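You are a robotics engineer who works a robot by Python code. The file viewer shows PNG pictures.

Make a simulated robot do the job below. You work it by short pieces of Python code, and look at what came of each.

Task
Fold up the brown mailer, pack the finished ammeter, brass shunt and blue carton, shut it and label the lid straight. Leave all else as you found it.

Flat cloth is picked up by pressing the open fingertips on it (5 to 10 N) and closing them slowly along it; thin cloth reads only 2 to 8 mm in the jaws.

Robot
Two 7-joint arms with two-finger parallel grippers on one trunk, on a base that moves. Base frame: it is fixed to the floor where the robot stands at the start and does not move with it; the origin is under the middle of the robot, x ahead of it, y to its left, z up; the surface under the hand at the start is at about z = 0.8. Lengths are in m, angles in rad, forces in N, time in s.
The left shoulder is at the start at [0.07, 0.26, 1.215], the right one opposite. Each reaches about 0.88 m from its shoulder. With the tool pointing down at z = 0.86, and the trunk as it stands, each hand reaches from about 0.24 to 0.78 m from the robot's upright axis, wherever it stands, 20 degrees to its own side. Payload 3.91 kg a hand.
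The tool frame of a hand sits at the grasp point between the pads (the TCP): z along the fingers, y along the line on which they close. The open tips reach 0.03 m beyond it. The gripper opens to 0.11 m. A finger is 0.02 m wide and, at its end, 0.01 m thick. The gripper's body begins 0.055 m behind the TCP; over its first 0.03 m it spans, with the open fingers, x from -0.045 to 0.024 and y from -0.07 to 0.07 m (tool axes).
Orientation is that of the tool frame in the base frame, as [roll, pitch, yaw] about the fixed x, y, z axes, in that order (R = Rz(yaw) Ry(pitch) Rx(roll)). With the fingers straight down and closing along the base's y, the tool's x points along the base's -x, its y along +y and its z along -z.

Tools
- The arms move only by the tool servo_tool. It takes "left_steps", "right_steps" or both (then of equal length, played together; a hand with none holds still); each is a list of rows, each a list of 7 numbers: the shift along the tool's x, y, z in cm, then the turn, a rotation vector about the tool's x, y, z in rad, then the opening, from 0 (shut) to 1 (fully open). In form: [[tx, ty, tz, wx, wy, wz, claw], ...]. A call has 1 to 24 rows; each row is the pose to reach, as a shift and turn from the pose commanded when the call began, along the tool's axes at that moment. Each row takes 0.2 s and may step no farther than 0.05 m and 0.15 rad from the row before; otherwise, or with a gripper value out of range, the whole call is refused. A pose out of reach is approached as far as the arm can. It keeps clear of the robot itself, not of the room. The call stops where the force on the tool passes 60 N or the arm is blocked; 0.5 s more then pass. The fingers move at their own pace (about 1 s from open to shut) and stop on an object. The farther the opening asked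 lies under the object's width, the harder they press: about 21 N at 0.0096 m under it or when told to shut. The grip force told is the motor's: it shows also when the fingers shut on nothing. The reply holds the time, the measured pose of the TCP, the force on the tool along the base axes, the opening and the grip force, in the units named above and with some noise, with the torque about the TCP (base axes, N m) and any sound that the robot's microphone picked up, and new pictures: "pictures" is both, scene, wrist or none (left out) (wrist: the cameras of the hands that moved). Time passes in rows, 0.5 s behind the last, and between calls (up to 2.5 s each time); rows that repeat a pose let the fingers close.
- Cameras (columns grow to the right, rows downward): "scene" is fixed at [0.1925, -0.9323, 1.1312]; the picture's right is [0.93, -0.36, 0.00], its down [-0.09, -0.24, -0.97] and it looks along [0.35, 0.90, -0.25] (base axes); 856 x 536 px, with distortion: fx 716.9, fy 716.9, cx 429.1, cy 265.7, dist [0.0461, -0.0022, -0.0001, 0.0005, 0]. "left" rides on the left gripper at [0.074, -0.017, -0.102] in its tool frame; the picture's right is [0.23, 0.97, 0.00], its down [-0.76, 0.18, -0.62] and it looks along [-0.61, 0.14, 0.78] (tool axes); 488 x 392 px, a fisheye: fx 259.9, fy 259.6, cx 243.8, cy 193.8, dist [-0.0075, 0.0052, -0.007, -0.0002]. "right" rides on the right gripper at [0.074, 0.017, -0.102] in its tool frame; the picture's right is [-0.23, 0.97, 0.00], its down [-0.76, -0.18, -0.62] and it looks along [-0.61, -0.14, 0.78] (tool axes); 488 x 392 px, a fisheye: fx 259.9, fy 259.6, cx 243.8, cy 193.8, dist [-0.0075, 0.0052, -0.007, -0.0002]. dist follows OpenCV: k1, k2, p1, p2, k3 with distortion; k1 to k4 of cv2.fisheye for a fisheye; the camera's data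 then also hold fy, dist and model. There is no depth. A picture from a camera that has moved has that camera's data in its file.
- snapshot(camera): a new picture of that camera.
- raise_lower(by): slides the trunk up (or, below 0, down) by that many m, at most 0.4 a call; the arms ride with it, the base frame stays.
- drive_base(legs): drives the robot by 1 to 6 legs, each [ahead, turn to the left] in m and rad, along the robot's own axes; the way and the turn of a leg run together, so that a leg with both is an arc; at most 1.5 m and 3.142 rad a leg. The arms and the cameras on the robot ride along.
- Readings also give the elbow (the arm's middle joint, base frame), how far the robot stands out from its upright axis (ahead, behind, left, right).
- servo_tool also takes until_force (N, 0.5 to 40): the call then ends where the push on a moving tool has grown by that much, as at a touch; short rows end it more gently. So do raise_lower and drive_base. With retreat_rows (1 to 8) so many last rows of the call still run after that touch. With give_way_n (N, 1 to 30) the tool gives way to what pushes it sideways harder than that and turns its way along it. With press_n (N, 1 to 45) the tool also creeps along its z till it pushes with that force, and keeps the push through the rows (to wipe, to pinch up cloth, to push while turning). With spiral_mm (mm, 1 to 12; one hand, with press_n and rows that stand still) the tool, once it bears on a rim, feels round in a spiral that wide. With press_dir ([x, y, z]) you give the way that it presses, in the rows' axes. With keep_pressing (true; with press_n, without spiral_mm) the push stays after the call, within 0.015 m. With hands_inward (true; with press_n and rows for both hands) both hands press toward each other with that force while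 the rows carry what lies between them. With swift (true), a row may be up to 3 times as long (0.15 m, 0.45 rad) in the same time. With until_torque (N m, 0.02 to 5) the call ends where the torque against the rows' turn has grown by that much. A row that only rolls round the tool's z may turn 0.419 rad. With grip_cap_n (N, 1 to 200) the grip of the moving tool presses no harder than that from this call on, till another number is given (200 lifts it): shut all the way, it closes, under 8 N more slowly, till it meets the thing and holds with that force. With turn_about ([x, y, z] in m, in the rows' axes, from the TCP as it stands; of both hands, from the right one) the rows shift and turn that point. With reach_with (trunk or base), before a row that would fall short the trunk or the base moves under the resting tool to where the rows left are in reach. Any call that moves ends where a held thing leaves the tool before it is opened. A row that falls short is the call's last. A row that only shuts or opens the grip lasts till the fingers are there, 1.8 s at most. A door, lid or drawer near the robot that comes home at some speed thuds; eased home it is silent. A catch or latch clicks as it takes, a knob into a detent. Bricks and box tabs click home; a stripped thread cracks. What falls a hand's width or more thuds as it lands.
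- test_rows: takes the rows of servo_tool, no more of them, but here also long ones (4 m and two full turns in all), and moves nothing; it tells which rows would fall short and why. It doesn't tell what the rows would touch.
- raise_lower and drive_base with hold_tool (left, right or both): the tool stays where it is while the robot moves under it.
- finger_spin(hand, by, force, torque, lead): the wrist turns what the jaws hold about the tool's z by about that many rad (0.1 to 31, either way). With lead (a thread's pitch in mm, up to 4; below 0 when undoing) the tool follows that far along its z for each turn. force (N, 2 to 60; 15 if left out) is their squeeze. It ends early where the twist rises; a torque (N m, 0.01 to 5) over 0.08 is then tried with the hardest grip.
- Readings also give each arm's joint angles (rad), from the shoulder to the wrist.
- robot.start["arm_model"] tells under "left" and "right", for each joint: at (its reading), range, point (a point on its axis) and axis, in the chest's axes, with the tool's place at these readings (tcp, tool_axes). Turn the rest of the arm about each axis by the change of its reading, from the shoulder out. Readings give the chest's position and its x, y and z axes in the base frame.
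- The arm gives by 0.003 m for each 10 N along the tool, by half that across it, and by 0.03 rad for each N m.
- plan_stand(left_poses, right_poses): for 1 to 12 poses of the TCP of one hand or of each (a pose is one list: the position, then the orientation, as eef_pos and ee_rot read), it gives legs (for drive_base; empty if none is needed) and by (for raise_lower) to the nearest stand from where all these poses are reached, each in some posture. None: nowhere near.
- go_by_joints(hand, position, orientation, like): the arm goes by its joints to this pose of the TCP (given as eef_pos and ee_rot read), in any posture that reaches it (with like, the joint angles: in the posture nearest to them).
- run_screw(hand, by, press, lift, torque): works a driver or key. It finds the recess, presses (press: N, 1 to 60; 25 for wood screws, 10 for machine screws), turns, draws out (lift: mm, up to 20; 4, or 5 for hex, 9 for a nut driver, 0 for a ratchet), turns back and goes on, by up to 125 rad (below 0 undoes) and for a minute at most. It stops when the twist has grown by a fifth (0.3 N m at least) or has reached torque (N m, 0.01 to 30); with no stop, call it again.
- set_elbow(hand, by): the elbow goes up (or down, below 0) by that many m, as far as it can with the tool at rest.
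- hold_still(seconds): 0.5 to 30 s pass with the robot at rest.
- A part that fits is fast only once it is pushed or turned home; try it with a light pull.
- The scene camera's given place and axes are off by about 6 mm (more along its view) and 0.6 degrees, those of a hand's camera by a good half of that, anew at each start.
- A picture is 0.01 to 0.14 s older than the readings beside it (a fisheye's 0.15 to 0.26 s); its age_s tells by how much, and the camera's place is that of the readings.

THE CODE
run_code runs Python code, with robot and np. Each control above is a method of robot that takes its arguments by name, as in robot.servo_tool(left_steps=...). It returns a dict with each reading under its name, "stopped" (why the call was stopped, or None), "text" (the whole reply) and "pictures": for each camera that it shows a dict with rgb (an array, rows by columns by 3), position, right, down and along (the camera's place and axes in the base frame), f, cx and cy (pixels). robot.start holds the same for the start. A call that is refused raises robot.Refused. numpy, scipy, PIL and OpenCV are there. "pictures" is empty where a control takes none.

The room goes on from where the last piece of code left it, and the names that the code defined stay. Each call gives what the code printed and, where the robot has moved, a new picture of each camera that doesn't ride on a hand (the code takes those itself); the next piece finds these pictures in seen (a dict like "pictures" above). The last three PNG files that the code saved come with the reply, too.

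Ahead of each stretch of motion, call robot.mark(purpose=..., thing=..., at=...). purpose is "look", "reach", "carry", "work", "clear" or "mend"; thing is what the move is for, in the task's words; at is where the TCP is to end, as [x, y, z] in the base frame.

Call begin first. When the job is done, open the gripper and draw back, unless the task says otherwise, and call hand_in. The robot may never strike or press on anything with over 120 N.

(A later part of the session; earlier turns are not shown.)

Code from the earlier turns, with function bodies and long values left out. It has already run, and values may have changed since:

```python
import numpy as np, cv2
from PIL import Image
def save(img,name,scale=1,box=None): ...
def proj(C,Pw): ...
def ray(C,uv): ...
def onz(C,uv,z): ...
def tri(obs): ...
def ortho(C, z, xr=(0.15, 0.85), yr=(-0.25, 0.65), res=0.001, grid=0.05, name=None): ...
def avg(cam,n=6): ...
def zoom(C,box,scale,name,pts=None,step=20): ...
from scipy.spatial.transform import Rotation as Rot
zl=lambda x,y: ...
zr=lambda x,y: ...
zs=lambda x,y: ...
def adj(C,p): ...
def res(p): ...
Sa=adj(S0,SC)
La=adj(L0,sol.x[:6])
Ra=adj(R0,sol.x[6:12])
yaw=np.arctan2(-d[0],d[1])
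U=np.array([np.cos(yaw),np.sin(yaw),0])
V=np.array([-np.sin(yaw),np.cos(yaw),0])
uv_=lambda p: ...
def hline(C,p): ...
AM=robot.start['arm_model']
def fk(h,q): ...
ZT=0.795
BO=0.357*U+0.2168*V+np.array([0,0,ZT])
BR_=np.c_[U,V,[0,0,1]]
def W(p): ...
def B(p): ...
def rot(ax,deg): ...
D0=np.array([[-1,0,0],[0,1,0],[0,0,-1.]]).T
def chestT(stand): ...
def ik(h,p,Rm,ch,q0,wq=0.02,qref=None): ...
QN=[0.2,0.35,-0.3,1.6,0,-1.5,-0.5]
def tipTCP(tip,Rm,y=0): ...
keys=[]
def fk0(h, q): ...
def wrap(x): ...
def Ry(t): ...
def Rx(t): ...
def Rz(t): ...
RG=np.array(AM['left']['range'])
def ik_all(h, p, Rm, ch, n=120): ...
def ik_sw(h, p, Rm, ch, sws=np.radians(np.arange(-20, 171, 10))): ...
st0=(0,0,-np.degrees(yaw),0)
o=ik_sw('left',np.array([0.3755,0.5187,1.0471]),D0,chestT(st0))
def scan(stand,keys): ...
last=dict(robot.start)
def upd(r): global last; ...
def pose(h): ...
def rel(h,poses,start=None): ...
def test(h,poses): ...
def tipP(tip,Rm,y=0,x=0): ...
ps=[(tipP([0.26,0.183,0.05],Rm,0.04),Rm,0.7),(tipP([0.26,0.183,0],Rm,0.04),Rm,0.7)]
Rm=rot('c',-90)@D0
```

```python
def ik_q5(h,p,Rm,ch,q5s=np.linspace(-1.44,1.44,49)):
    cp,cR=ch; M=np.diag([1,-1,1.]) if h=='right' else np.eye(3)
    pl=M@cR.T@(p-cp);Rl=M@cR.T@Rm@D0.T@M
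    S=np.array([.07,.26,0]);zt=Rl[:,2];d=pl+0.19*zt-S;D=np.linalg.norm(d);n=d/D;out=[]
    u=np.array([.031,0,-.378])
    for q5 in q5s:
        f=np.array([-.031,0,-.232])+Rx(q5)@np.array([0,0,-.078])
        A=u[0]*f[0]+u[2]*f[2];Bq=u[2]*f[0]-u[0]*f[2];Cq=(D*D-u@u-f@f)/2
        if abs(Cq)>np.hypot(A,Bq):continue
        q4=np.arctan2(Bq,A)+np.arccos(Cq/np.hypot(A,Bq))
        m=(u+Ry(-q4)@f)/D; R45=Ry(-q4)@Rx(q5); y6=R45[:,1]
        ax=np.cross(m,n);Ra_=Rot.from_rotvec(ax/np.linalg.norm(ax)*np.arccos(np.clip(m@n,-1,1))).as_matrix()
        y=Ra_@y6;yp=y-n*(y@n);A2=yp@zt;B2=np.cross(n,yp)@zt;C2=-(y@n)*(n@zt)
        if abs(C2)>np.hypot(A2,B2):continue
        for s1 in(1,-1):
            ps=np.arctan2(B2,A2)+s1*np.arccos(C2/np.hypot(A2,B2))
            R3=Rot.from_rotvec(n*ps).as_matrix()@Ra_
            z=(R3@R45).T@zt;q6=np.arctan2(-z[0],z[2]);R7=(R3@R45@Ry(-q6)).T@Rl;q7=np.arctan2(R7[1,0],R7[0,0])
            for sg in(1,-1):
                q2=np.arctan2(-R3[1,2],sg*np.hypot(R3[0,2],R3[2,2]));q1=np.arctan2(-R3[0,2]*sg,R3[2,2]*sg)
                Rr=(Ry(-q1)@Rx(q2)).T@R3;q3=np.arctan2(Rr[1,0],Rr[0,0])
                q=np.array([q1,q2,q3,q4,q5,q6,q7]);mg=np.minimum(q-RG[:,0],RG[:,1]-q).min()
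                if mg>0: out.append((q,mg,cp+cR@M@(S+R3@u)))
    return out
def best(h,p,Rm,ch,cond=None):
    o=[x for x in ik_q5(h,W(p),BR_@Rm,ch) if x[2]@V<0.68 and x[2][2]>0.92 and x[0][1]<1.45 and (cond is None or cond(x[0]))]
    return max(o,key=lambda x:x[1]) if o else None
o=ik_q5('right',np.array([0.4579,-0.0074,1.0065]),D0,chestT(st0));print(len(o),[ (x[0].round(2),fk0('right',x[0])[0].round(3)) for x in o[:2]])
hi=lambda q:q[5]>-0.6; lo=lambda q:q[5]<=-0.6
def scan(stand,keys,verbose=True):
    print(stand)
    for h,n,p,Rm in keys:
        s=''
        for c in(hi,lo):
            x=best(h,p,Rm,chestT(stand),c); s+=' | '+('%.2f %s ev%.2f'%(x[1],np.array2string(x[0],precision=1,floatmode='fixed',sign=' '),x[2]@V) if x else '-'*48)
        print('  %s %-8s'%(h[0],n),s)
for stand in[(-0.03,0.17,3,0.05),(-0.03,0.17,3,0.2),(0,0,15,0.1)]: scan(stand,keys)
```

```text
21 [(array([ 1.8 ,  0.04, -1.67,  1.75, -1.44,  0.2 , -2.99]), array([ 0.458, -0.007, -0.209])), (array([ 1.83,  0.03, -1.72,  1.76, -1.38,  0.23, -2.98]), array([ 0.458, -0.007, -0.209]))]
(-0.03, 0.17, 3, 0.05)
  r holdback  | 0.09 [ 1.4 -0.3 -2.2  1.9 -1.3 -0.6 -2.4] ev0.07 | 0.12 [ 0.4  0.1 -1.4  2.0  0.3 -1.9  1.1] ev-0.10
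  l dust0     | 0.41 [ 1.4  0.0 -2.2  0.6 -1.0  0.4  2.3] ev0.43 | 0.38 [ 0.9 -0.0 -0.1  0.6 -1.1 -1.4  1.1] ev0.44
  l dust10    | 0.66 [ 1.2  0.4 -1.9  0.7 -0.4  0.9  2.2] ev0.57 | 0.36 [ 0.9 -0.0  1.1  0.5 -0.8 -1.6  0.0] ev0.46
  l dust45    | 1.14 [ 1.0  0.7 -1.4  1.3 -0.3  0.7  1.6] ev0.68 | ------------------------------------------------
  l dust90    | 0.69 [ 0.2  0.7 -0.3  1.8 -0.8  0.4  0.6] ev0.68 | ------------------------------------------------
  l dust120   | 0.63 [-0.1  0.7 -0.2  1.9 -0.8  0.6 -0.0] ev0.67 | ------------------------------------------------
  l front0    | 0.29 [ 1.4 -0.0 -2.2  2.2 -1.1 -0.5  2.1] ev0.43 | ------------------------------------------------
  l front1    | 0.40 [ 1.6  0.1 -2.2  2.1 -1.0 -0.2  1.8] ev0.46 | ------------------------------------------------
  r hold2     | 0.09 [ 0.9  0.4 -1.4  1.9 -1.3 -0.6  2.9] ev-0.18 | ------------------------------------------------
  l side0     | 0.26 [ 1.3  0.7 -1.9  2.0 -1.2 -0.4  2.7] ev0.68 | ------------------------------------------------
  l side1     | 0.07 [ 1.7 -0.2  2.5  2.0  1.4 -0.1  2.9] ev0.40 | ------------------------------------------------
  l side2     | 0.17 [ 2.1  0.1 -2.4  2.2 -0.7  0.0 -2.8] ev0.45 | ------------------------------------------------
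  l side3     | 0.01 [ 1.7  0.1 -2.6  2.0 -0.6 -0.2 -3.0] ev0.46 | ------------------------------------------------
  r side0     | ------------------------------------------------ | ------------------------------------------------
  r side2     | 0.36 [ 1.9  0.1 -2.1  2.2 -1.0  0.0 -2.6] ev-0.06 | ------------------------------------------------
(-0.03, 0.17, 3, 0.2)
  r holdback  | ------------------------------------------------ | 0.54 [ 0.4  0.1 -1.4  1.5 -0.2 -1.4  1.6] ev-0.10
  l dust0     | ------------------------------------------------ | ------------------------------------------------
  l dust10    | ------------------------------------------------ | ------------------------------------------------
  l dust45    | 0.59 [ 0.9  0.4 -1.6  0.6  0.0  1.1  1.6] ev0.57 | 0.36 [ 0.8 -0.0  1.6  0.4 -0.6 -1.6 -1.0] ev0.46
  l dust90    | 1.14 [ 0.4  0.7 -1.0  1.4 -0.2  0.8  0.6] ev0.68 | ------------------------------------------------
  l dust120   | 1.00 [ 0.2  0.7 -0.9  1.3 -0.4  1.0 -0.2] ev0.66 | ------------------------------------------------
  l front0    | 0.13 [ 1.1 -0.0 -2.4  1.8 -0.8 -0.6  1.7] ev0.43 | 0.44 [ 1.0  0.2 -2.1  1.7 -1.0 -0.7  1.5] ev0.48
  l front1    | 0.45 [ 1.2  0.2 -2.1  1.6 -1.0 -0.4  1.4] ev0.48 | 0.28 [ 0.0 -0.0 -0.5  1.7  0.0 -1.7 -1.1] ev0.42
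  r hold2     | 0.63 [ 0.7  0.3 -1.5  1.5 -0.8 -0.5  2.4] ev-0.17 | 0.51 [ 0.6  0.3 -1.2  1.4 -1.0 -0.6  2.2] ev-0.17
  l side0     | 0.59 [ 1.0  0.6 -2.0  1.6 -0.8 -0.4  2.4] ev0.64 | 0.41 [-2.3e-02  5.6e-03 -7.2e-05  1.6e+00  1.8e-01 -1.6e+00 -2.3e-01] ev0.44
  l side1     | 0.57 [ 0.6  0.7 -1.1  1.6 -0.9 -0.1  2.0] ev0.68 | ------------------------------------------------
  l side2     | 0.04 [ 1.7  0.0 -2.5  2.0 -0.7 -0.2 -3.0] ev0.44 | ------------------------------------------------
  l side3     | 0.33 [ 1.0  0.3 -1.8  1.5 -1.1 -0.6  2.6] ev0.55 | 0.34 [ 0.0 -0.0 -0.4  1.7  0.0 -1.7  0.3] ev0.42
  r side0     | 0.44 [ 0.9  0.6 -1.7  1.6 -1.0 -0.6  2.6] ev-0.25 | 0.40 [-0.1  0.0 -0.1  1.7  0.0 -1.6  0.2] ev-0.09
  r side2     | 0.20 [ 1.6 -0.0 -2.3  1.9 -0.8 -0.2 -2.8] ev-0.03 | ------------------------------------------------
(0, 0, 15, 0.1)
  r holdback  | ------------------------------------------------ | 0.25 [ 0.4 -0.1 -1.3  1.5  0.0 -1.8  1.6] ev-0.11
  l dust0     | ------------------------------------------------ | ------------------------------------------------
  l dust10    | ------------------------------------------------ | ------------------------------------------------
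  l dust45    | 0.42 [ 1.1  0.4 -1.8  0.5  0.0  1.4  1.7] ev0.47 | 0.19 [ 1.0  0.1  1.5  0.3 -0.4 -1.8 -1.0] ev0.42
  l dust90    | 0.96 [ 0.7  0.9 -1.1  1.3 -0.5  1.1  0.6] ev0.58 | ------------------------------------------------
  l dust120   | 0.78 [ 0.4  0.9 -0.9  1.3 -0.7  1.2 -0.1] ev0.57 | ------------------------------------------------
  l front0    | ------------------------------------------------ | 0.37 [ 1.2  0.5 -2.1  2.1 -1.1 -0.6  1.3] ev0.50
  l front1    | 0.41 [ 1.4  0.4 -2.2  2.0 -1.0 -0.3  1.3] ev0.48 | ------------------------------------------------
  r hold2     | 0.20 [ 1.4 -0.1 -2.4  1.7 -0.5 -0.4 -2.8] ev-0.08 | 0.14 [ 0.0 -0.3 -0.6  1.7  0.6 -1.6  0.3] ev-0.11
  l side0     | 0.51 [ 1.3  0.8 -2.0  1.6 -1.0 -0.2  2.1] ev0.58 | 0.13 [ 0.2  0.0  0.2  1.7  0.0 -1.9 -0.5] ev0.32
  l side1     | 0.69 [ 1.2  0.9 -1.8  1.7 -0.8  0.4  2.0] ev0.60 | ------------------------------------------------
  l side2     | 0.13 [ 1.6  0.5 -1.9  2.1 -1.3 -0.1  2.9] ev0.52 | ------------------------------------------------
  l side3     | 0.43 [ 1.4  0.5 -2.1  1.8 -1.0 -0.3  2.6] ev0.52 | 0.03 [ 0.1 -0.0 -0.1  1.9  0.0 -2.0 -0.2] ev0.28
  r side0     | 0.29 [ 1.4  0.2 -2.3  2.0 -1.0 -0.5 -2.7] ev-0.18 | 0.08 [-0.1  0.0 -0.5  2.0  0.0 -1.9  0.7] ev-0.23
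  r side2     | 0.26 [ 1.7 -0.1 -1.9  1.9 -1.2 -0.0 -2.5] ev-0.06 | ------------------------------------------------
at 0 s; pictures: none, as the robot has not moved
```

```python
TH=0.0025
def mir(poly): return [(a,-b) for a,b in poly]
AH=0.0778; BH=0.118; HW=0.082; HB=0.085; LD=0.150
def panels(ang):
    # flat polygons (a,b) and their hinge chains; angles in degrees, inward positive
    g=lambda k:ang.get(k,0)
    def H(pt,ax,deg):
        Rm=rot(ax,deg);pt=np.array([pt[0],pt[1],TH/2]);T=np.eye(4);T[:3,:3]=Rm;T[:3,3]=pt-Rm@pt;return T
    I=np.eye(4);out={}
    out['base']=([(-AH,-BH),(AH,-BH),(AH,BH),(-AH,BH)],I)
    Tf=H((-AH,0),'b',g('front'));Tb=H((AH,0),'b',-g('back'));Tl=Tb@H((AH+HB,0),'b',-g('lid'));a2=AH+HB+LD
    out['front']=([(-AH,-.115),(-AH,.115),(-AH-HW,.115),(-AH-HW,-.115)],Tf)
    out['back']=([(AH,-.115),(AH,.115),(AH+HB,.115),(AH+HB,-.115)],Tb)
    out['lid']=([(AH+HB,-.108),(AH+HB,.108),(a2,.108),(a2,-.108)],Tl)
    out['tuck']=([(a2,-.104),(a2,.104),(a2+.06,.104),(a2+.075,.09),(a2+.075,-.09),(a2+.06,-.104)],Tl@H((a2,0),'b',-g('tuck')))
    for s,n in((1,'L'),(-1,'R')):
        f=(lambda p:p) if s==1 else mir
        ear=[(.080,.115),(.080,.185),(.083,.188),(.142,.188),(.155,.163),(.155,.115)]
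        out['eB'+n]=(f(ear),Tb@H((0,.115*s),'a',s*g('eB'+n)))
        out['eF'+n]=(f([(-a,b) for a,b in ear]),Tf@H((0,.115*s),'a',s*g('eF'+n)))
        out['d'+n]=(f([(.164,.108),(.168,.127),(.182,.148),(.205,.168),(.229,.181),(.279,.181),(.307,.108)]),Tl@H((0,.108*s),'a',s*g('d'+n)))
        To=H((0,BH*s),'a',s*g('o'+n));Ts=To@H((0,.2025*s),'a',s*g('s'+n));Ti=Ts@H((0,.2095*s),'a',s*g('i'+n))
        out['o'+n]=(f([(-.078,BH),(.078,BH),(.078,.2025),(-.078,.2025)]),To)
        out['s'+n]=(f([(-.073,.2025),(.073,.2025),(.073,.2095),(-.073,.2095)]),Ts)
        out['i'+n]=(f([(-.073,.2095),(.073,.2095),(.071,.291),(-.071,.291)]),Ti)
    return out
_pc={}
def ppts(ang,only=None,skip=()):
    out={}
    for k,(poly,T) in panels(ang).items():
        if (only and k not in only) or k in skip: continue
        if k not in _pc:
            P_=np.array(poly);pts=[]
            for i in range(len(P_)):
                p,q=P_[i],P_[(i+1)%len(P_)];n=max(2,int(np.linalg.norm(q-p)/0.004));pts+=list(p+(q-p)*np.linspace(0,1,n)[:,None])
            c32=(P_*1000).astype(np.float32)
            for a in np.arange(P_[:,0].min(),P_[:,0].max(),0.006):
                for b in np.arange(P_[:,1].min(),P_[:,1].max(),0.006):
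                    if cv2.pointPolygonTest(c32,(a*1000,b*1000),False)>0: pts.append((a,b))
            _pc[k]=np.c_[np.array(pts),np.full(len(pts),TH/2)]
        out[k]=_pc[k]@T[:3,:3].T+T[:3,3]
    return out
def hboxes(h,g):
    w=0.055*g;s=-1 if h=='left' else 1;bx={}
    for sg,n in((1,'+'),(-1,'-')):
        bx['tip'+n]=((0,sg*(w+.005),.015),(.01,.005,.015));bx['fin'+n]=((0,sg*(w+.008),-.028),(.011,.008,.028))
    bx['body']=((0,0,-.082),(.024,.07,.027));bx['aux']=((-.034,0,-.078),(.011,.03,.022))
    bx['flange']=((0,0,-.13),(.036,.036,.022));bx['wrist']=((0,0,-.19),(.044,.044,.042))
    bx['cam']=((.083,s*.019,-.114),(.018,.018,.018));bx['stalk']=((.05,s*.01,-.125),(.02,.008,.008))
    return bx
def sdbox(P_,c,hf):
    q=np.abs(P_-np.array(c))-np.array(hf);return np.linalg.norm(np.maximum(q,0),axis=1)+np.minimum(q.max(1),0)
def hpts(h,p,Rm,g,skip=()):
    o=[];G=np.array([[i,j,k] for i in(-1,-.5,0,.5,1) for j in(-1,-.5,0,.5,1) for k in(-1,0,1)])
    for n,(c,hf) in hboxes(h,g).items():
        if n not in skip:o.append((np.array(c)+G*np.array(hf))@Rm.T+p)
    return np.vstack(o)
def clear(h,p,Rm,g,pts,skip=(),n=3):
    res=[]
    for k,Q in pts.items():
        Ql=(Q-p)@Rm
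        for nm,(c,hf) in hboxes(h,g).items():
            if nm not in skip: res.append((round(float(sdbox(Ql,c,hf).min())-TH/2,4),nm,k))
    return sorted(res)[:n]
def draw(C,ang,im=None,col=(255,0,0),f=None,only=None):
    for k,(poly,T) in panels(ang).items():
        if only and k not in only: continue
        P_=np.array(poly);pts=[]
        for i in range(len(P_)): pts+=list(P_[i]+(P_[(i+1)%len(P_)]-P_[i])*np.linspace(0,1,8)[:,None])
        Q=np.c_[np.array(pts),np.full(len(pts),TH)]@T[:3,:3].T+T[:3,3]
        uv=proj(C,Q@BR_.T+BO)
        for i in range(len(uv)-1):
            if uv[i,0]>-5000 and uv[i+1,0]>-5000: cv2.line(im,f(*uv[i]),f(*uv[i+1]),col,1,cv2.LINE_AA)
def view(C,name,ang=None,box=None,scale=2.5,only=None,step=40):
    box=box or (0,0,C['rgb'].shape[1],C['rgb'].shape[0])
    im=zoom(C,box,scale,name,step=step)
    if ang is not None:
        f=lambda u,v:(int(round((u+0.5-box[0])*scale)),int(round((v+0.5-box[1])*scale)))
        ov=im.copy();draw(C,ang,ov,f=f,only=only);Image.fromarray(cv2.addWeighted(im,0.45,ov,0.55,0)).save(name)
view(La,'a.png',{},(0,0,320,240),4.5);view(Ra,'b.png',{},(200,0,488,240),5);view(Sa,'c.png',{},(105,235,425,355),5)
pts=ppts(dict(back=122),only=('back','lid','tuck','dR','eBR'))
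for stand in[(0,0,-9.7,0.1),(0,0,3,0.06),(-0.02,0.06,5,0.06),(-0.03,0.15,0,0.06)]:
    res_=[]
    for lf in(0,15,30):
      for lr in(0,20,35):
        for yw in(0,-30,30,60,90,180,-90):
            Rm=rot('b',-lf)@rot('a',lr)@rot('c',yw)@D0;p=tipP([-0.035,-0.08,0.004],Rm)
            c=clear('right',p,Rm,0,pts)[0][0]
            if c<0.005: continue
            x=best('right',p,Rm,chestT(stand))
            if x: res_.append((round(x[1],2),lf,lr,yw,c,x[0].round(1),x[2].round(2)))
    print(stand);[print('  ',r) for r in sorted(res_,key=lambda r:-r[0])[:5]]
    print('  dust0',best('left',keys[1][2],keys[1][3],chestT(stand),hi))
```

```text
(0, 0, -9.7, 0.1)
   (np.float64(0.49), 30, 35, 0, 0.0437, array([ 0.5,  0.1, -1.6,  1.7,  0. , -0.9,  1.5]), array([ 0.24, -0.26,  0.98]))
   (np.float64(0.49), 30, 35, -30, 0.0287, array([ 0.5,  0.1, -1.6,  1.7,  0. , -0.9,  2. ]), array([ 0.24, -0.26,  0.98]))
   (np.float64(0.49), 30, 35, 30, 0.0314, array([ 0.5,  0.1, -1.6,  1.7,  0. , -0.9,  0.9]), array([ 0.24, -0.26,  0.98]))
   (np.float64(0.49), 30, 35, 60, 0.0168, array([ 0.5,  0.1, -1.6,  1.7,  0. , -0.9,  0.4]), array([ 0.24, -0.26,  0.98]))
   (np.float64(0.49), 30, 35, 90, 0.0186, array([ 0.5,  0.1, -1.6,  1.7,  0. , -0.9, -0.1]), array([ 0.24, -0.26,  0.98]))
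  dust0 (array([ 1.31557266,  0.76089214, -2.00777725,  1.09683323, -0.9       ,
        0.1547122 ,  2.15449479]), np.float64(0.557852748117166), array([0.35058298, 0.50012848, 1.2283031 ]))
(0, 0, 3, 0.06)
   (np.float64(0.57), 30, 35, 0, 0.0437, array([ 0.7,  0.2, -1.9,  1.9,  0.2, -1.2,  1.7]), array([ 0.36, -0.23,  0.98]))
   (np.float64(0.57), 30, 35, -30, 0.0287, array([ 0.7,  0.2, -1.9,  1.9,  0.2, -1.2,  2.2]), array([ 0.36, -0.23,  0.98]))
   (np.float64(0.57), 30, 35, 30, 0.0314, array([ 0.7,  0.2, -1.9,  1.9,  0.2, -1.2,  1.2]), array([ 0.36, -0.23,  0.98]))
   (np.float64(0.57), 30, 35, 60, 0.0168, array([ 0.7,  0.2, -1.9,  1.9,  0.2, -1.2,  0.6]), array([ 0.36, -0.23,  0.98]))
   (np.float64(0.57), 30, 35, 90, 0.0186, array([ 0.7,  0.2, -1.9,  1.9,  0.2, -1.2,  0.1]), array([ 0.36, -0.23,  0.98]))
  dust0 (array([ 1.39388741,  0.39179723, -2.04325497,  0.81712709, -1.02      ,
        0.29293074,  2.05355424]), np.float64(0.44608000000000003), array([0.3284409 , 0.46211431, 1.19777533]))
(-0.02, 0.06, 5, 0.06)
   (np.float64(0.5), 30, 20, 0, 0.042, array([ 0.5,  0.2, -1.4,  2. , -1. , -1.5,  2.4]), array([ 0.3 , -0.17,  0.95]))
   (np.float64(0.5), 30, 20, -30, 0.0285, array([ 0.7,  0.2, -1.9,  2. ,  1. , -1.5,  1.6]), array([ 0.33, -0.16,  0.97]))
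   (np.float64(0.5), 30, 20, 30, 0.029, array([ 0.5,  0.2, -1.4,  2. , -1. , -1.5,  1.9]), array([ 0.3 , -0.17,  0.95]))
   (np.float64(0.5), 30, 20, 60, 0.0161, array([ 0.5,  0.2, -1.4,  2. , -1. , -1.5,  1.4]), array([ 0.3 , -0.17,  0.95]))
   (np.float64(0.5), 30, 20, 90, 0.0182, array([ 0.5,  0.2, -1.4,  2. , -1. , -1.5,  0.9]), array([ 0.3 , -0.17,  0.95]))
  dust0 (array([ 1.37663696,  0.14552881, -2.13511339,  0.57899758, -1.02      ,
        0.42355571,  2.08338574]), np.float64(0.4305166057100882), array([0.32028851, 0.44606491, 1.18583759]))
(-0.03, 0.15, 0, 0.06)
   (np.float64(0.39), 30, 35, 0, 0.0437, array([ 0. ,  0.4, -0.8,  2.1, -0.5, -0.9,  1.4]), array([ 0.11, -0.23,  0.92]))
   (np.float64(0.39), 30, 35, -30, 0.0287, array([ 0. ,  0.4, -0.8,  2.1, -0.5, -0.9,  1.9]), array([ 0.11, -0.23,  0.92]))
   (np.float64(0.39), 30, 35, 30, 0.0314, array([ 0. ,  0.4, -0.8,  2.1, -0.5, -0.9,  0.8]), array([ 0.11, -0.23,  0.92]))
   (np.float64(0.39), 30, 35, 60, 0.0168, array([ 0. ,  0.4, -0.8,  2.1, -0.5, -0.9,  0.3]), array([ 0.11, -0.23,  0.92]))
   (np.float64(0.39), 30, 35, 90, 0.0186, array([ 0. ,  0.4, -0.8,  2.1, -0.5, -0.9, -0.2]), array([ 0.11, -0.23,  0.92]))
  dust0 (array([ 1.39325039,  0.16691348, -2.07338345,  0.74958956, -1.02      ,
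        0.30324656,  2.27609701]), np.float64(0.44608000000000003), array([0.32797234, 0.50832079, 1.19367257]))
at 0 s; pictures: a.png, b.png, c.png
```

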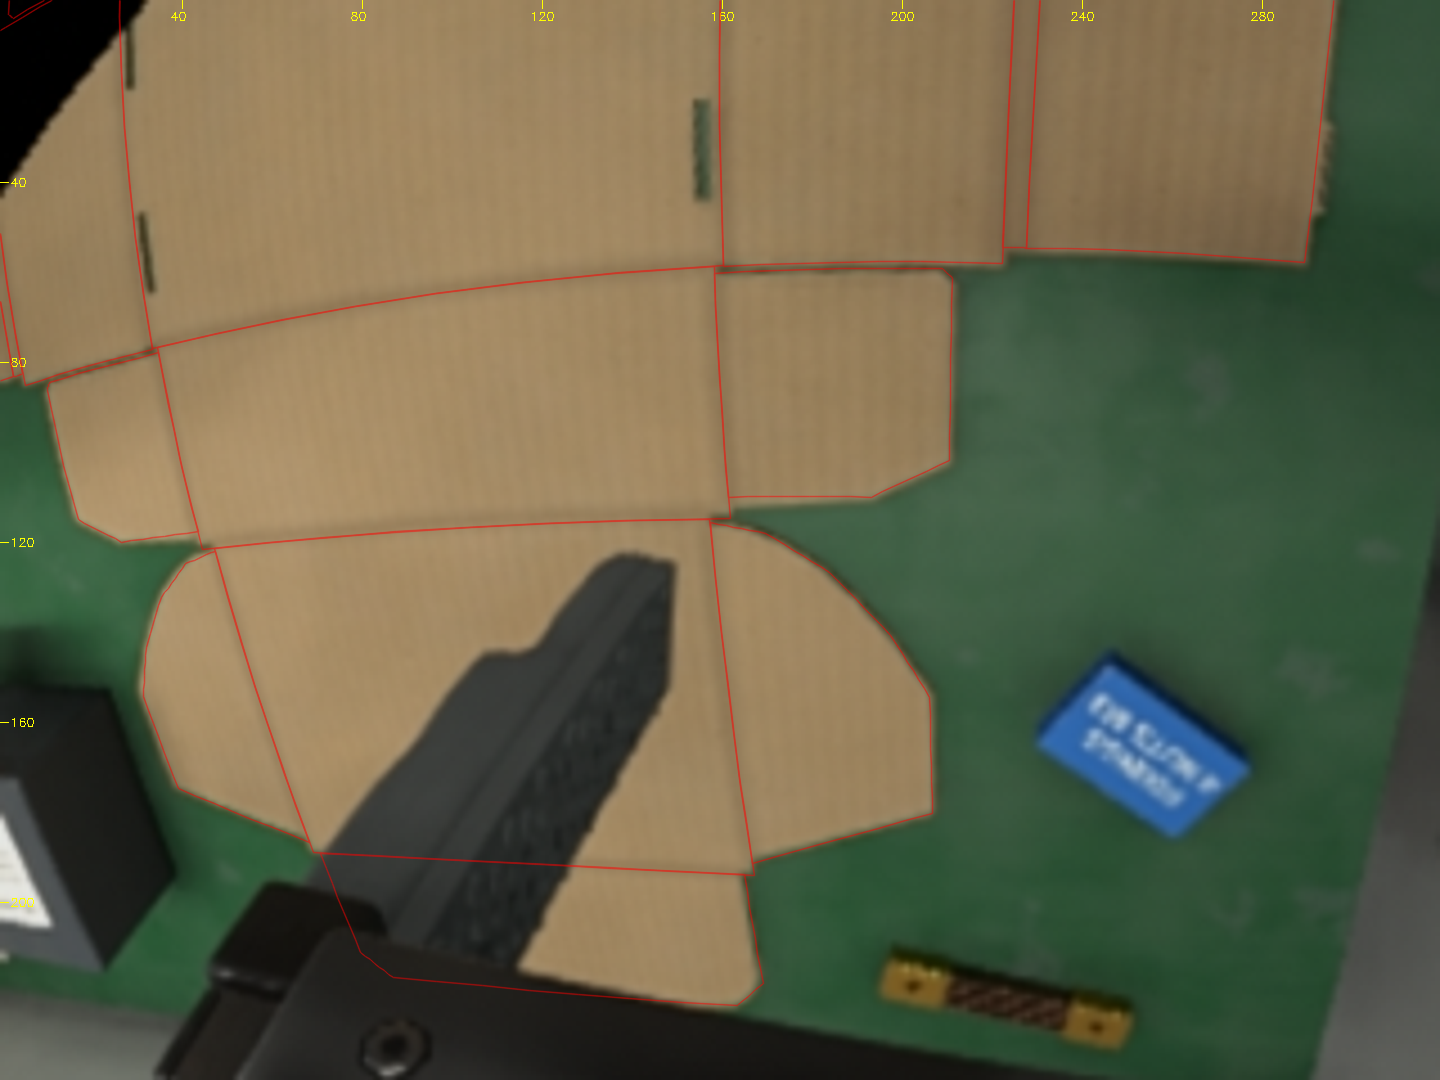

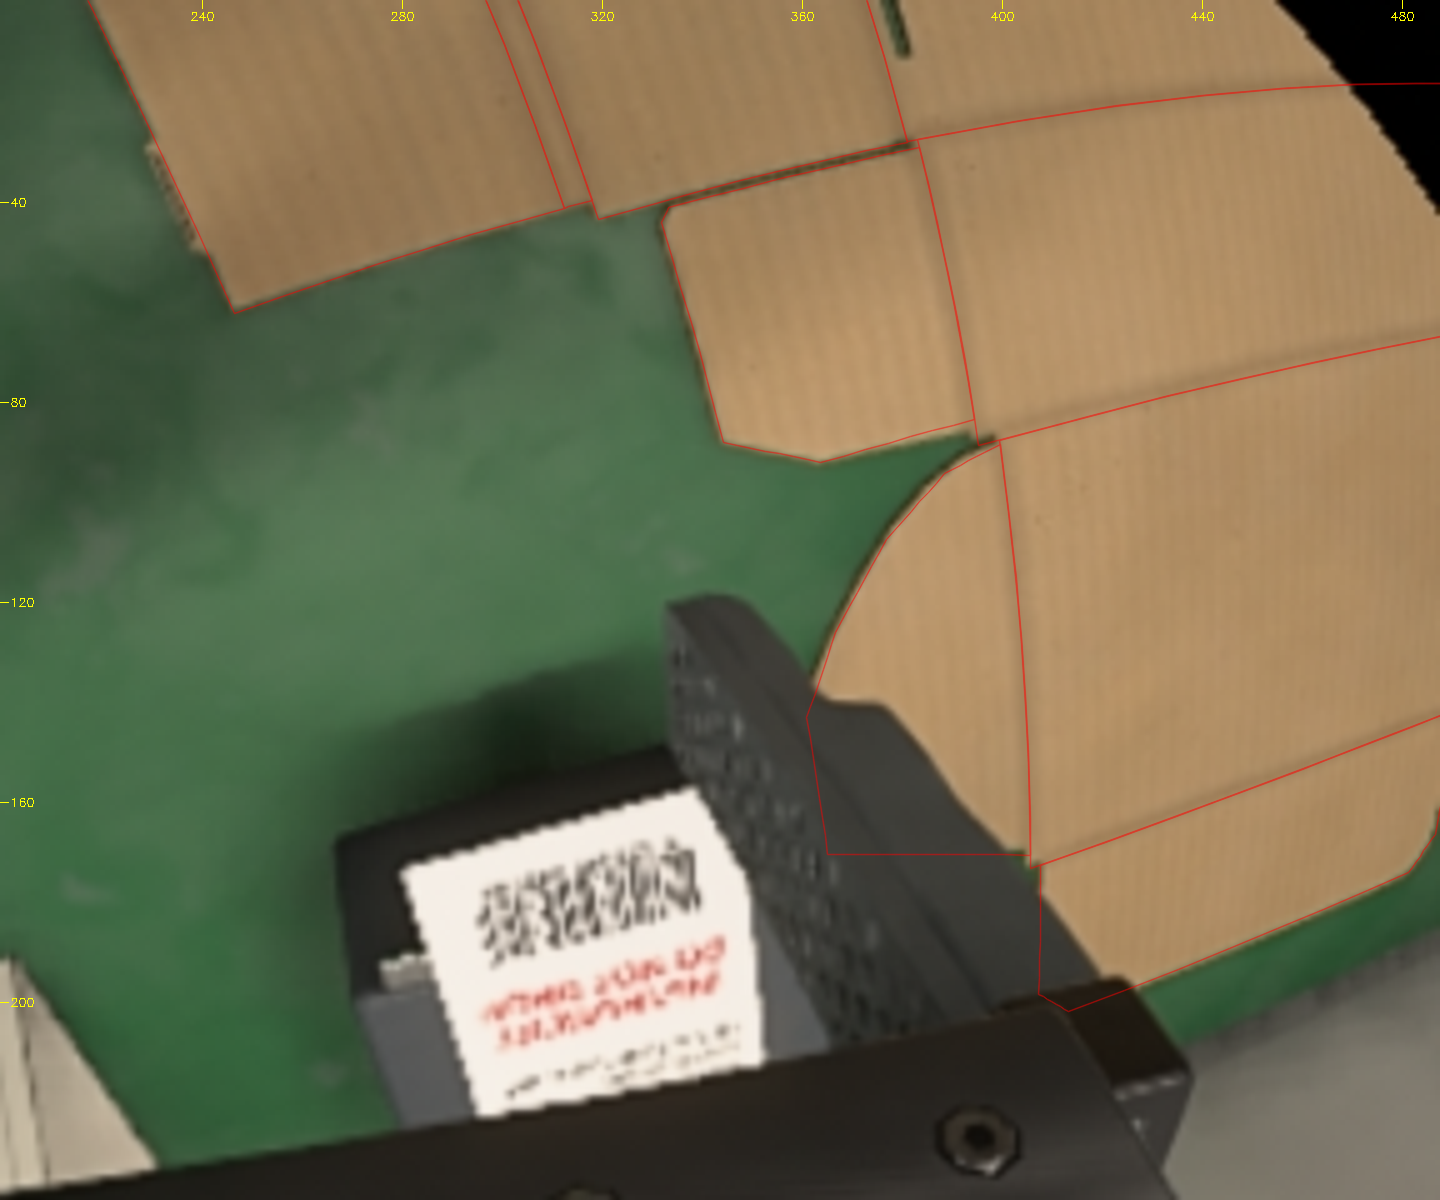

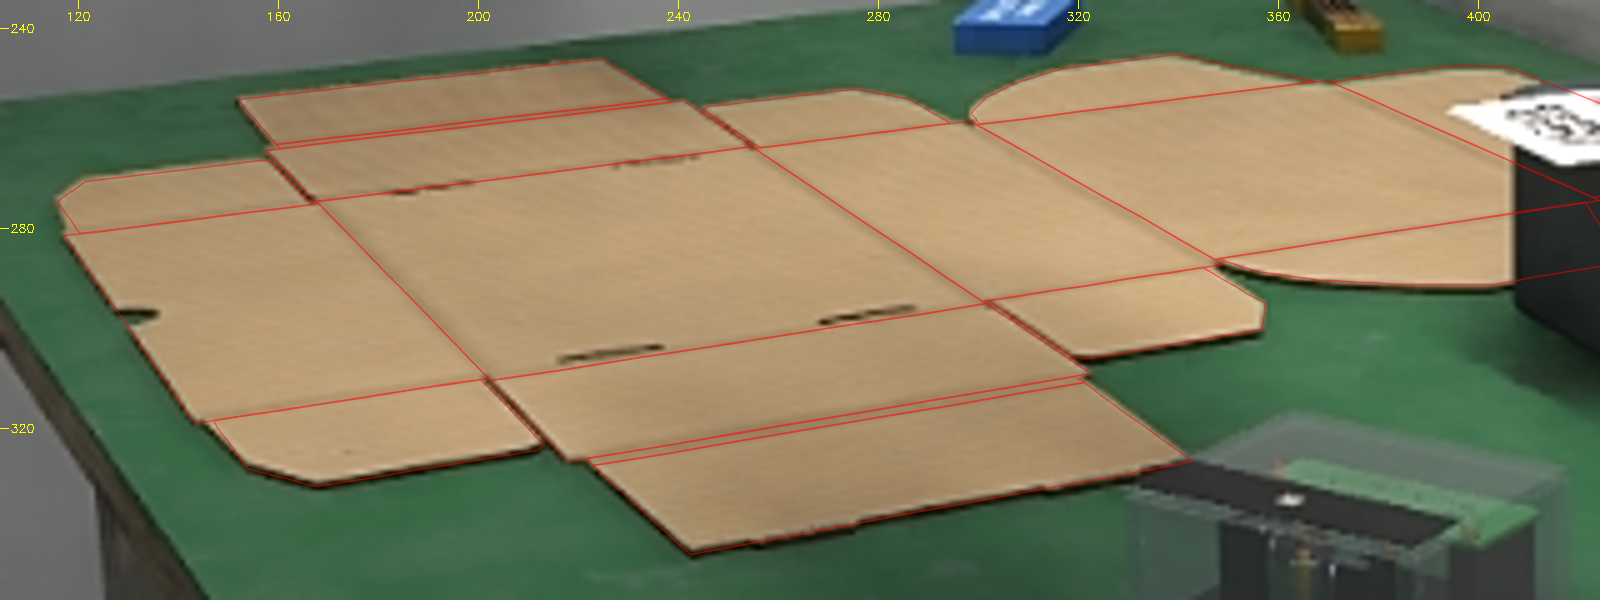

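```python
stand=(0,0,4.5,0.07)
for az in(20,35,50,65):
  for ln in(30,40):
    Rm=rot('c',az)@rot('b',-ln)@D0;p=tipP([-0.035,-0.06,0.003],Rm,x=0.01);g=0.7
    x=best('right',p,Rm,chestT(stand))
    print(az,ln,clear('right',p,Rm,g,pts,n=1),hpts('right',p,Rm,g,skip=('tip+','tip-','fin+','fin-'))[:,2].min().round(3),None if x is None else (round(x[1],2),x[0].round(1),x[2].round(2)))
def jpath(h,q0,q1,ch):
    cp,cR=ch
    for t in np.linspace(0,1,9):
        p,Rm,P_,_=fk0(h,np.array(q0)*(1-t)+t*np.array(q1));print('  %.2f'%t,'tcp',uv_(cp+cR@p).round(2),'z',(BR_.T@cR@Rm[:,2]).round(1),'wrist',uv_(cp+cR@P_[5]).round(2),'elbow',uv_(cp+cR@P_[3]).round(2))
RmL=rot('a',-4)@D0;pL=tipP([0.255,0.19,0.08],RmL,0.04)
for x in ik_q5('left',W(pL),BR_@RmL,chestT(stand))[::3]: print(x[0].round(2),round(x[1],2),uv_(x[2]).round(2))
xl=best('left',pL,RmL,chestT(stand),hi);print(xl)
jpath('left',last['left_joint angles'],xl[0],chestT(stand))
```

```text
20 30 [(0.0185, 'wrist', 'dR')] 0.067 (np.float64(0.34), array([ 0.5, -0.1, -1.6,  1.7,  0. , -1.7,  1.3]), array([ 0.29, -0.14,  0.96]))
20 40 [(0.0418, 'aux', 'lid')] 0.041 (np.float64(0.32), array([ 0.7, -0.1, -1.8,  1.7, -0.2, -1.7,  1.8]), array([ 0.34, -0.12,  0.99]))
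35 30 [(0.0049, 'wrist', 'dR')] 0.067 (np.float64(0.4), array([ 0.4, -0. , -1.5,  1.8,  0. , -1.5,  1. ]), array([ 0.28, -0.16,  0.94]))
35 40 [(0.0328, 'wrist', 'dR')] 0.041 (np.float64(0.4), array([ 0.7,  0. , -1.9,  1.8,  0.1, -1.5,  1.4]), array([ 0.36, -0.15,  1.  ]))
50 30 [(-0.0072, 'wrist', 'dR')] 0.067 (np.float64(0.4), array([ 0.3,  0. , -1.2,  1.8, -0.2, -1.4,  0.6]), array([ 0.23, -0.18,  0.92]))
50 40 [(0.014, 'wrist', 'dR')] 0.041 (np.float64(0.52), array([ 0.5,  0.1, -1.6,  1.9,  0.1, -1.3,  0.8]), array([ 0.32, -0.2 ,  0.96]))
65 30 [(-0.0168, 'wrist', 'dR')] 0.067 (np.float64(0.4), array([ 0.8, -0. , -1.6,  1.8, -1. , -1. ,  1.8]), array([ 0.4 , -0.13,  1.03]))
65 40 [(-0.0049, 'wrist', 'dR')] 0.041 (np.float64(0.52), array([ 0.8,  0.1, -1.8,  1.9, -0.4, -1. ,  1.4]), array([ 0.41, -0.18,  1.03]))
[ 1.33  0.44 -1.41  0.78 -1.44 -0.12  1.8 ] 0.03 [0.38 0.42 1.21]
[ 1.45  0.45 -1.8   0.9  -1.26  0.15  1.97] 0.21 [0.39 0.43 1.24]
[ 0.86 -0.    0.61  0.96 -1.14 -2.    0.61] 0.01 [0.35 0.31 1.06]
[ 1.58  0.43 -2.16  1.02 -1.02  0.36  2.17] 0.41 [0.39 0.42 1.27]
[ 0.82 -0.01  0.55  1.04 -0.96 -1.98  0.47] 0.03 [0.34 0.3  1.05]
[ 1.65  0.39 -2.37  1.08 -0.84  0.45  2.31] 0.19 [0.4  0.42 1.29]
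[ 0.79 -0.01  0.48  1.1  -0.78 -1.96  0.33] 0.04 [0.34 0.3  1.04]
[ 1.7   0.35 -2.55  1.13 -0.66  0.52  2.45] 0.01 [0.4  0.41 1.31]
[ 0.76  0.    0.38  1.15 -0.54 -1.95  0.15] 0.06 [0.33 0.3  1.03]
[ 0.74  0.02  0.31  1.18 -0.36 -1.94  0.02] 0.07 [0.32 0.3  1.03]
[ 0.73  0.03  0.23  1.19 -0.18 -1.93 -0.1 ] 0.07 [0.32 0.3  1.02]
[ 0.72  0.05  0.16  1.2   0.   -1.93 -0.23] 0.08 [0.32 0.31 1.02]
[ 0.72  0.07  0.08  1.19  0.18 -1.93 -0.35] 0.07 [0.32 0.31 1.02]
[ 0.73  0.08  0.01  1.18  0.36 -1.94 -0.48] 0.07 [0.32 0.32 1.02]
[ 0.74  0.1  -0.07  1.15  0.54 -1.95 -0.61] 0.06 [0.32 0.32 1.03]
[ 0.76  0.12 -0.14  1.11  0.72 -1.96 -0.74] 0.05 [0.33 0.33 1.03]
[ 1.68 -0.08  2.48  1.08  0.84  0.45 -2.77] 0.08 [0.43 0.28 1.3 ]
[ 0.79  0.13 -0.22  1.06  0.9  -1.97 -0.87] 0.03 [0.33 0.33 1.04]
[ 1.61 -0.12  2.29  1.02  1.02  0.36 -2.63] 0.27 [0.43 0.27 1.28]
[ 0.83  0.14 -0.29  0.99  1.08 -1.99 -1.02] 0.01 [0.34 0.33 1.05]
[ 1.54 -0.16  2.06  0.93  1.2   0.22 -2.48] 0.25 [0.43 0.26 1.26]
[ 1.44 -0.17  1.75  0.82  1.38 -0.01 -2.31] 0.09 [0.42 0.26 1.23]
(array([ 1.57843498,  0.42560357, -2.15896474,  1.01591633, -1.02      ,
        0.35918411,  2.17291664]), np.float64(0.40666525917287677), array([0.31601756, 0.48467903, 1.27051165]))
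  0.00 tcp [0.33 0.55 1.12] z [ 0.  0. -1.] wrist [0.33 0.55 1.31] elbow [0.12 0.57 1.5 ]
  0.12 tcp [0.31 0.6  1.08] z [ 0.1 -0.1 -1. ] wrist [0.29 0.62 1.26] elbow [0.06 0.61 1.43]
  0.25 tcp [0.3  0.61 1.  ] z [ 0.2 -0.3 -0.9] wrist [0.27 0.66 1.18] elbow [0.03 0.64 1.35]
  0.38 tcp [0.31 0.58 0.92] z [ 0.2 -0.4 -0.9] wrist [0.28 0.66 1.09] elbow [0.05 0.64 1.27]
  0.50 tcp [0.35 0.52 0.86] z [ 0.1 -0.5 -0.8] wrist [0.32 0.62 1.02] elbow [0.1  0.63 1.2 ]
  0.62 tcp [0.4  0.45 0.82] z [ 0.  -0.6 -0.8] wrist [0.39 0.56 0.98] elbow [0.18 0.6  1.16]
  0.75 tcp [0.46 0.4  0.81] z [-0.1 -0.5 -0.9] wrist [0.47 0.49 0.98] elbow [0.26 0.55 1.17]
  0.88 tcp [0.53 0.37 0.84] z [-0.1 -0.3 -0.9] wrist [0.54 0.43 1.02] elbow [0.34 0.49 1.2 ]
  1.00 tcp [0.61 0.37 0.91] z [ 0.  -0.1 -1. ] wrist [0.61 0.38 1.1 ] elbow [0.39 0.42 1.27]
at 0 s; pictures: none, as the robot has not moved
```

```python
def chest(): return np.array(last['chest position']), np.array(last['chest axes']).T
def mark(purpose,thing,p): robot.mark(purpose=purpose,thing=thing,at=[float(x) for x in W(p)])
def show(r=None):
    if r is not None and r.get('stopped'): print('STOPPED:',r['stopped'])
    if r is not None:
        for ln in r['text'].split('\n'):
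            if not any(ln.startswith(k) for k in('left_','right_','clock','trunk','robot x','stands','chest')) and ln.strip(): print('  >',ln)
    for h in('left','right'):
        p,Rm=pose(h);print(h[0],'p',p.round(4),'z',Rm[:,2].round(3),'x',Rm[:,0].round(2),'F',(BR_.T@np.array(last[h+'_wrist_force'])).round(1),'M',(BR_.T@np.array(last[h+'_moment'])).round(2),'w',round(last[h+'_width'],4),'g',last[h+'_gripper_force'],'\n   q',np.round(last[h+'_joint angles'],2),'el',uv_(np.array(last[h+'_elbow'])).round(2))
    print('t',last['clock'],'chest z',last['chest position'][2])
def gbj(h,p,Rm,like):
    r=upd(robot.go_by_joints(hand=h,position=[float(x) for x in W(p)],orientation=[float(x) for x in Rot.from_matrix(BR_@Rm).as_euler('xyz')],like=[float(x) for x in like]));return r
RmH=rot('c',35)@rot('b',-40)@D0; pH=tipP([-0.035,-0.06,0.0025],RmH,x=0.01)
mark('reach','brown mailer',pH)
r=upd(robot.drive_base(legs=[[0,0.25]]));print(r['stopped'],r['robot x, y, heading'])
r=upd(robot.raise_lower(by=0.07));show(r)
p1=pH+np.array([0,0,0.09]);x=best('right',p1,RmH,chest());print(x)
jpath('right',last['right_joint angles'],x[0],chest())
```

```text
None [0.0011, 0.0002, 0.249]
l p [-0.0251  0.3308  0.3205] z [ 0.    -0.001 -1.   ] x [-1.   -0.08  0.  ] F [-0.1  0.3 -0.6] M [-0.   -0.01  0.03] w 0.1097 g 0.0 
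   q [-0.29  2.23 -0.04  2.08 -0.92  0.37  2.29] el [0.12 0.57 1.5 ]
r p [ 0.0991 -0.1865  0.2802] z [-0.001 -0.002 -1.   ] x [-1.   -0.08  0.  ] F [-0.7  0.2 -0.3] M [0.01 0.05 0.02] w 0.1099 g 0.1 
   q [ 1.87  0.03 -1.79  1.78 -1.3   0.26 -2.96] el [ 0.45 -0.2   1.39]
t 3.2 chest z 1.2846
(array([ 0.64453017, -0.00255782, -1.62069648,  2.03649834,  0.        ,
       -1.70831026,  1.20314681]), np.float64(0.29881974266673095), array([ 0.34459237, -0.14691866,  0.98151891]))
  0.00 tcp [0.46 0.03 1.07] z [-0. -0. -1.] wrist [0.46 0.03 1.26] elbow [ 0.45 -0.2   1.39]
  0.12 tcp [0.44 0.09 1.03] z [ 0.   0.2 -1. ] wrist [0.44 0.04 1.21] elbow [ 0.46 -0.2   1.33]
  0.25 tcp [0.42 0.14 1.  ] z [ 0.   0.4 -0.9] wrist [0.41 0.06 1.17] elbow [ 0.47 -0.2   1.28]
  0.38 tcp [0.39 0.18 0.98] z [ 0.1  0.6 -0.8] wrist [0.37 0.07 1.13] elbow [ 0.46 -0.2   1.22]
  0.50 tcp [0.37 0.21 0.98] z [ 0.2  0.7 -0.7] wrist [0.34 0.07 1.1 ] elbow [ 0.45 -0.2   1.16]
  0.62 tcp [0.36 0.22 0.97] z [ 0.3  0.8 -0.6] wrist [0.3  0.08 1.08] elbow [ 0.43 -0.2   1.11]
  0.75 tcp [0.35 0.21 0.96] z [ 0.4  0.7 -0.6] wrist [0.27 0.08 1.07] elbow [ 0.4  -0.2   1.06]
  0.88 tcp [0.34 0.19 0.94] z [ 0.5  0.6 -0.6] wrist [0.24 0.08 1.07] elbow [ 0.36 -0.2   1.02]
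  1.00 tcp [0.31 0.15 0.92] z [ 0.5  0.4 -0.8] wrist [0.21 0.08 1.06] elbow [ 0.32 -0.2   0.98]
at 3 s; pictures: scene
```

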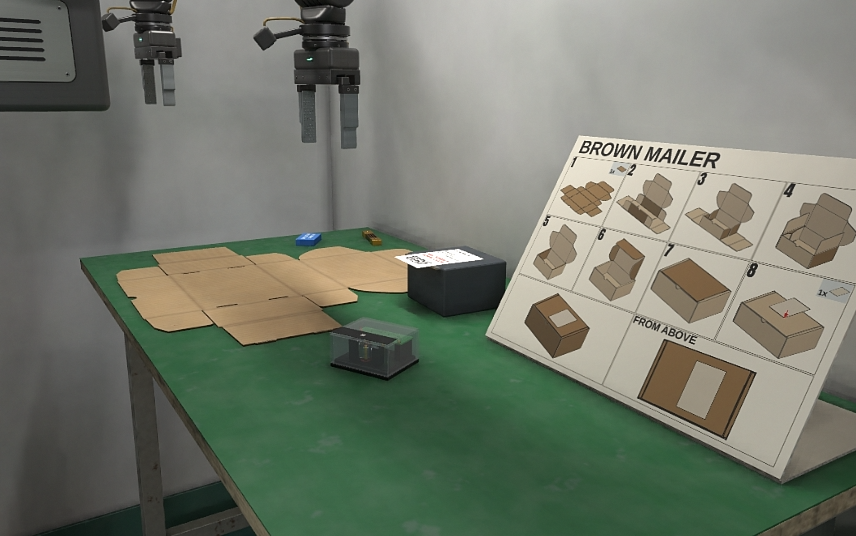

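```python
L1=avg('left',4);R1=avg('right',4)
view(adj(R1,np.zeros(6)),'a.png',{})
mark('reach','brown mailer',p1)
r=gbj('right',p1,RmH,x[0]);show(r)
pL=tipP([0.255,0.19,0.13],RmL,0.04);xl=best('left',pL,RmL,chest(),hi);print(xl)
mark('reach','brown mailer',pL)
r=gbj('left',pL,RmL,xl[0]);show(r)
L2=avg('left',4);R2=avg('right',4)
view(L2,'b.png',{});view(R2,'c.png',{})
```

```text
l p [-0.0253  0.3309  0.3209] z [ 0.    -0.001 -1.   ] x [-1.   -0.08  0.  ] F [-0.4  1.1  1.2] M [ 0.02 -0.    0.  ] w 0.1097 g 0.2 
   q [-0.29  2.23 -0.04  2.08 -0.92  0.37  2.29] el [0.12 0.57 1.5 ]
r p [-0.0459 -0.0662  0.1228] z [ 0.526  0.366 -0.768] x [-0.63 -0.44 -0.64] F [ 1.3  0.5 -0.3] M [-0.01  0.05  0.  ] w 0.1099 g 0.1 
   q [ 0.64 -0.   -1.62  2.03  0.   -1.71  1.2 ] el [ 0.31 -0.2   0.98]
t 8.2 chest z 1.285
(array([ 1.68056899,  0.44829572, -2.15704988,  1.09973977, -1.08      ,
        0.38177398,  2.19994271]), np.float64(0.38608), array([0.31006615, 0.49321956, 1.30633328]))
l p [0.2556 0.1517 0.1631] z [ 0.002 -0.072 -0.997] x [-1. -0. -0.] F [ 0.4  0.6 -0.2] M [ 0.02  0.01 -0.02] w 0.1097 g 0.0 
   q [ 1.68  0.45 -2.16  1.1  -1.07  0.39  2.2 ] el [0.39 0.44 1.31]
r p [-0.0457 -0.0664  0.1225] z [ 0.525  0.369 -0.767] x [-0.63 -0.44 -0.64] F [-0.6  0.3  0.2] M [ 0.01 -0.   -0.03] w 0.1099 g 0.0 
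   q [ 0.64 -0.   -1.61  2.03 -0.02 -1.71  1.21] el [ 0.31 -0.2   0.98]
t 12.7 chest z 1.2842
at 13 s; pictures: scene, a.png, b.png, c.png
```

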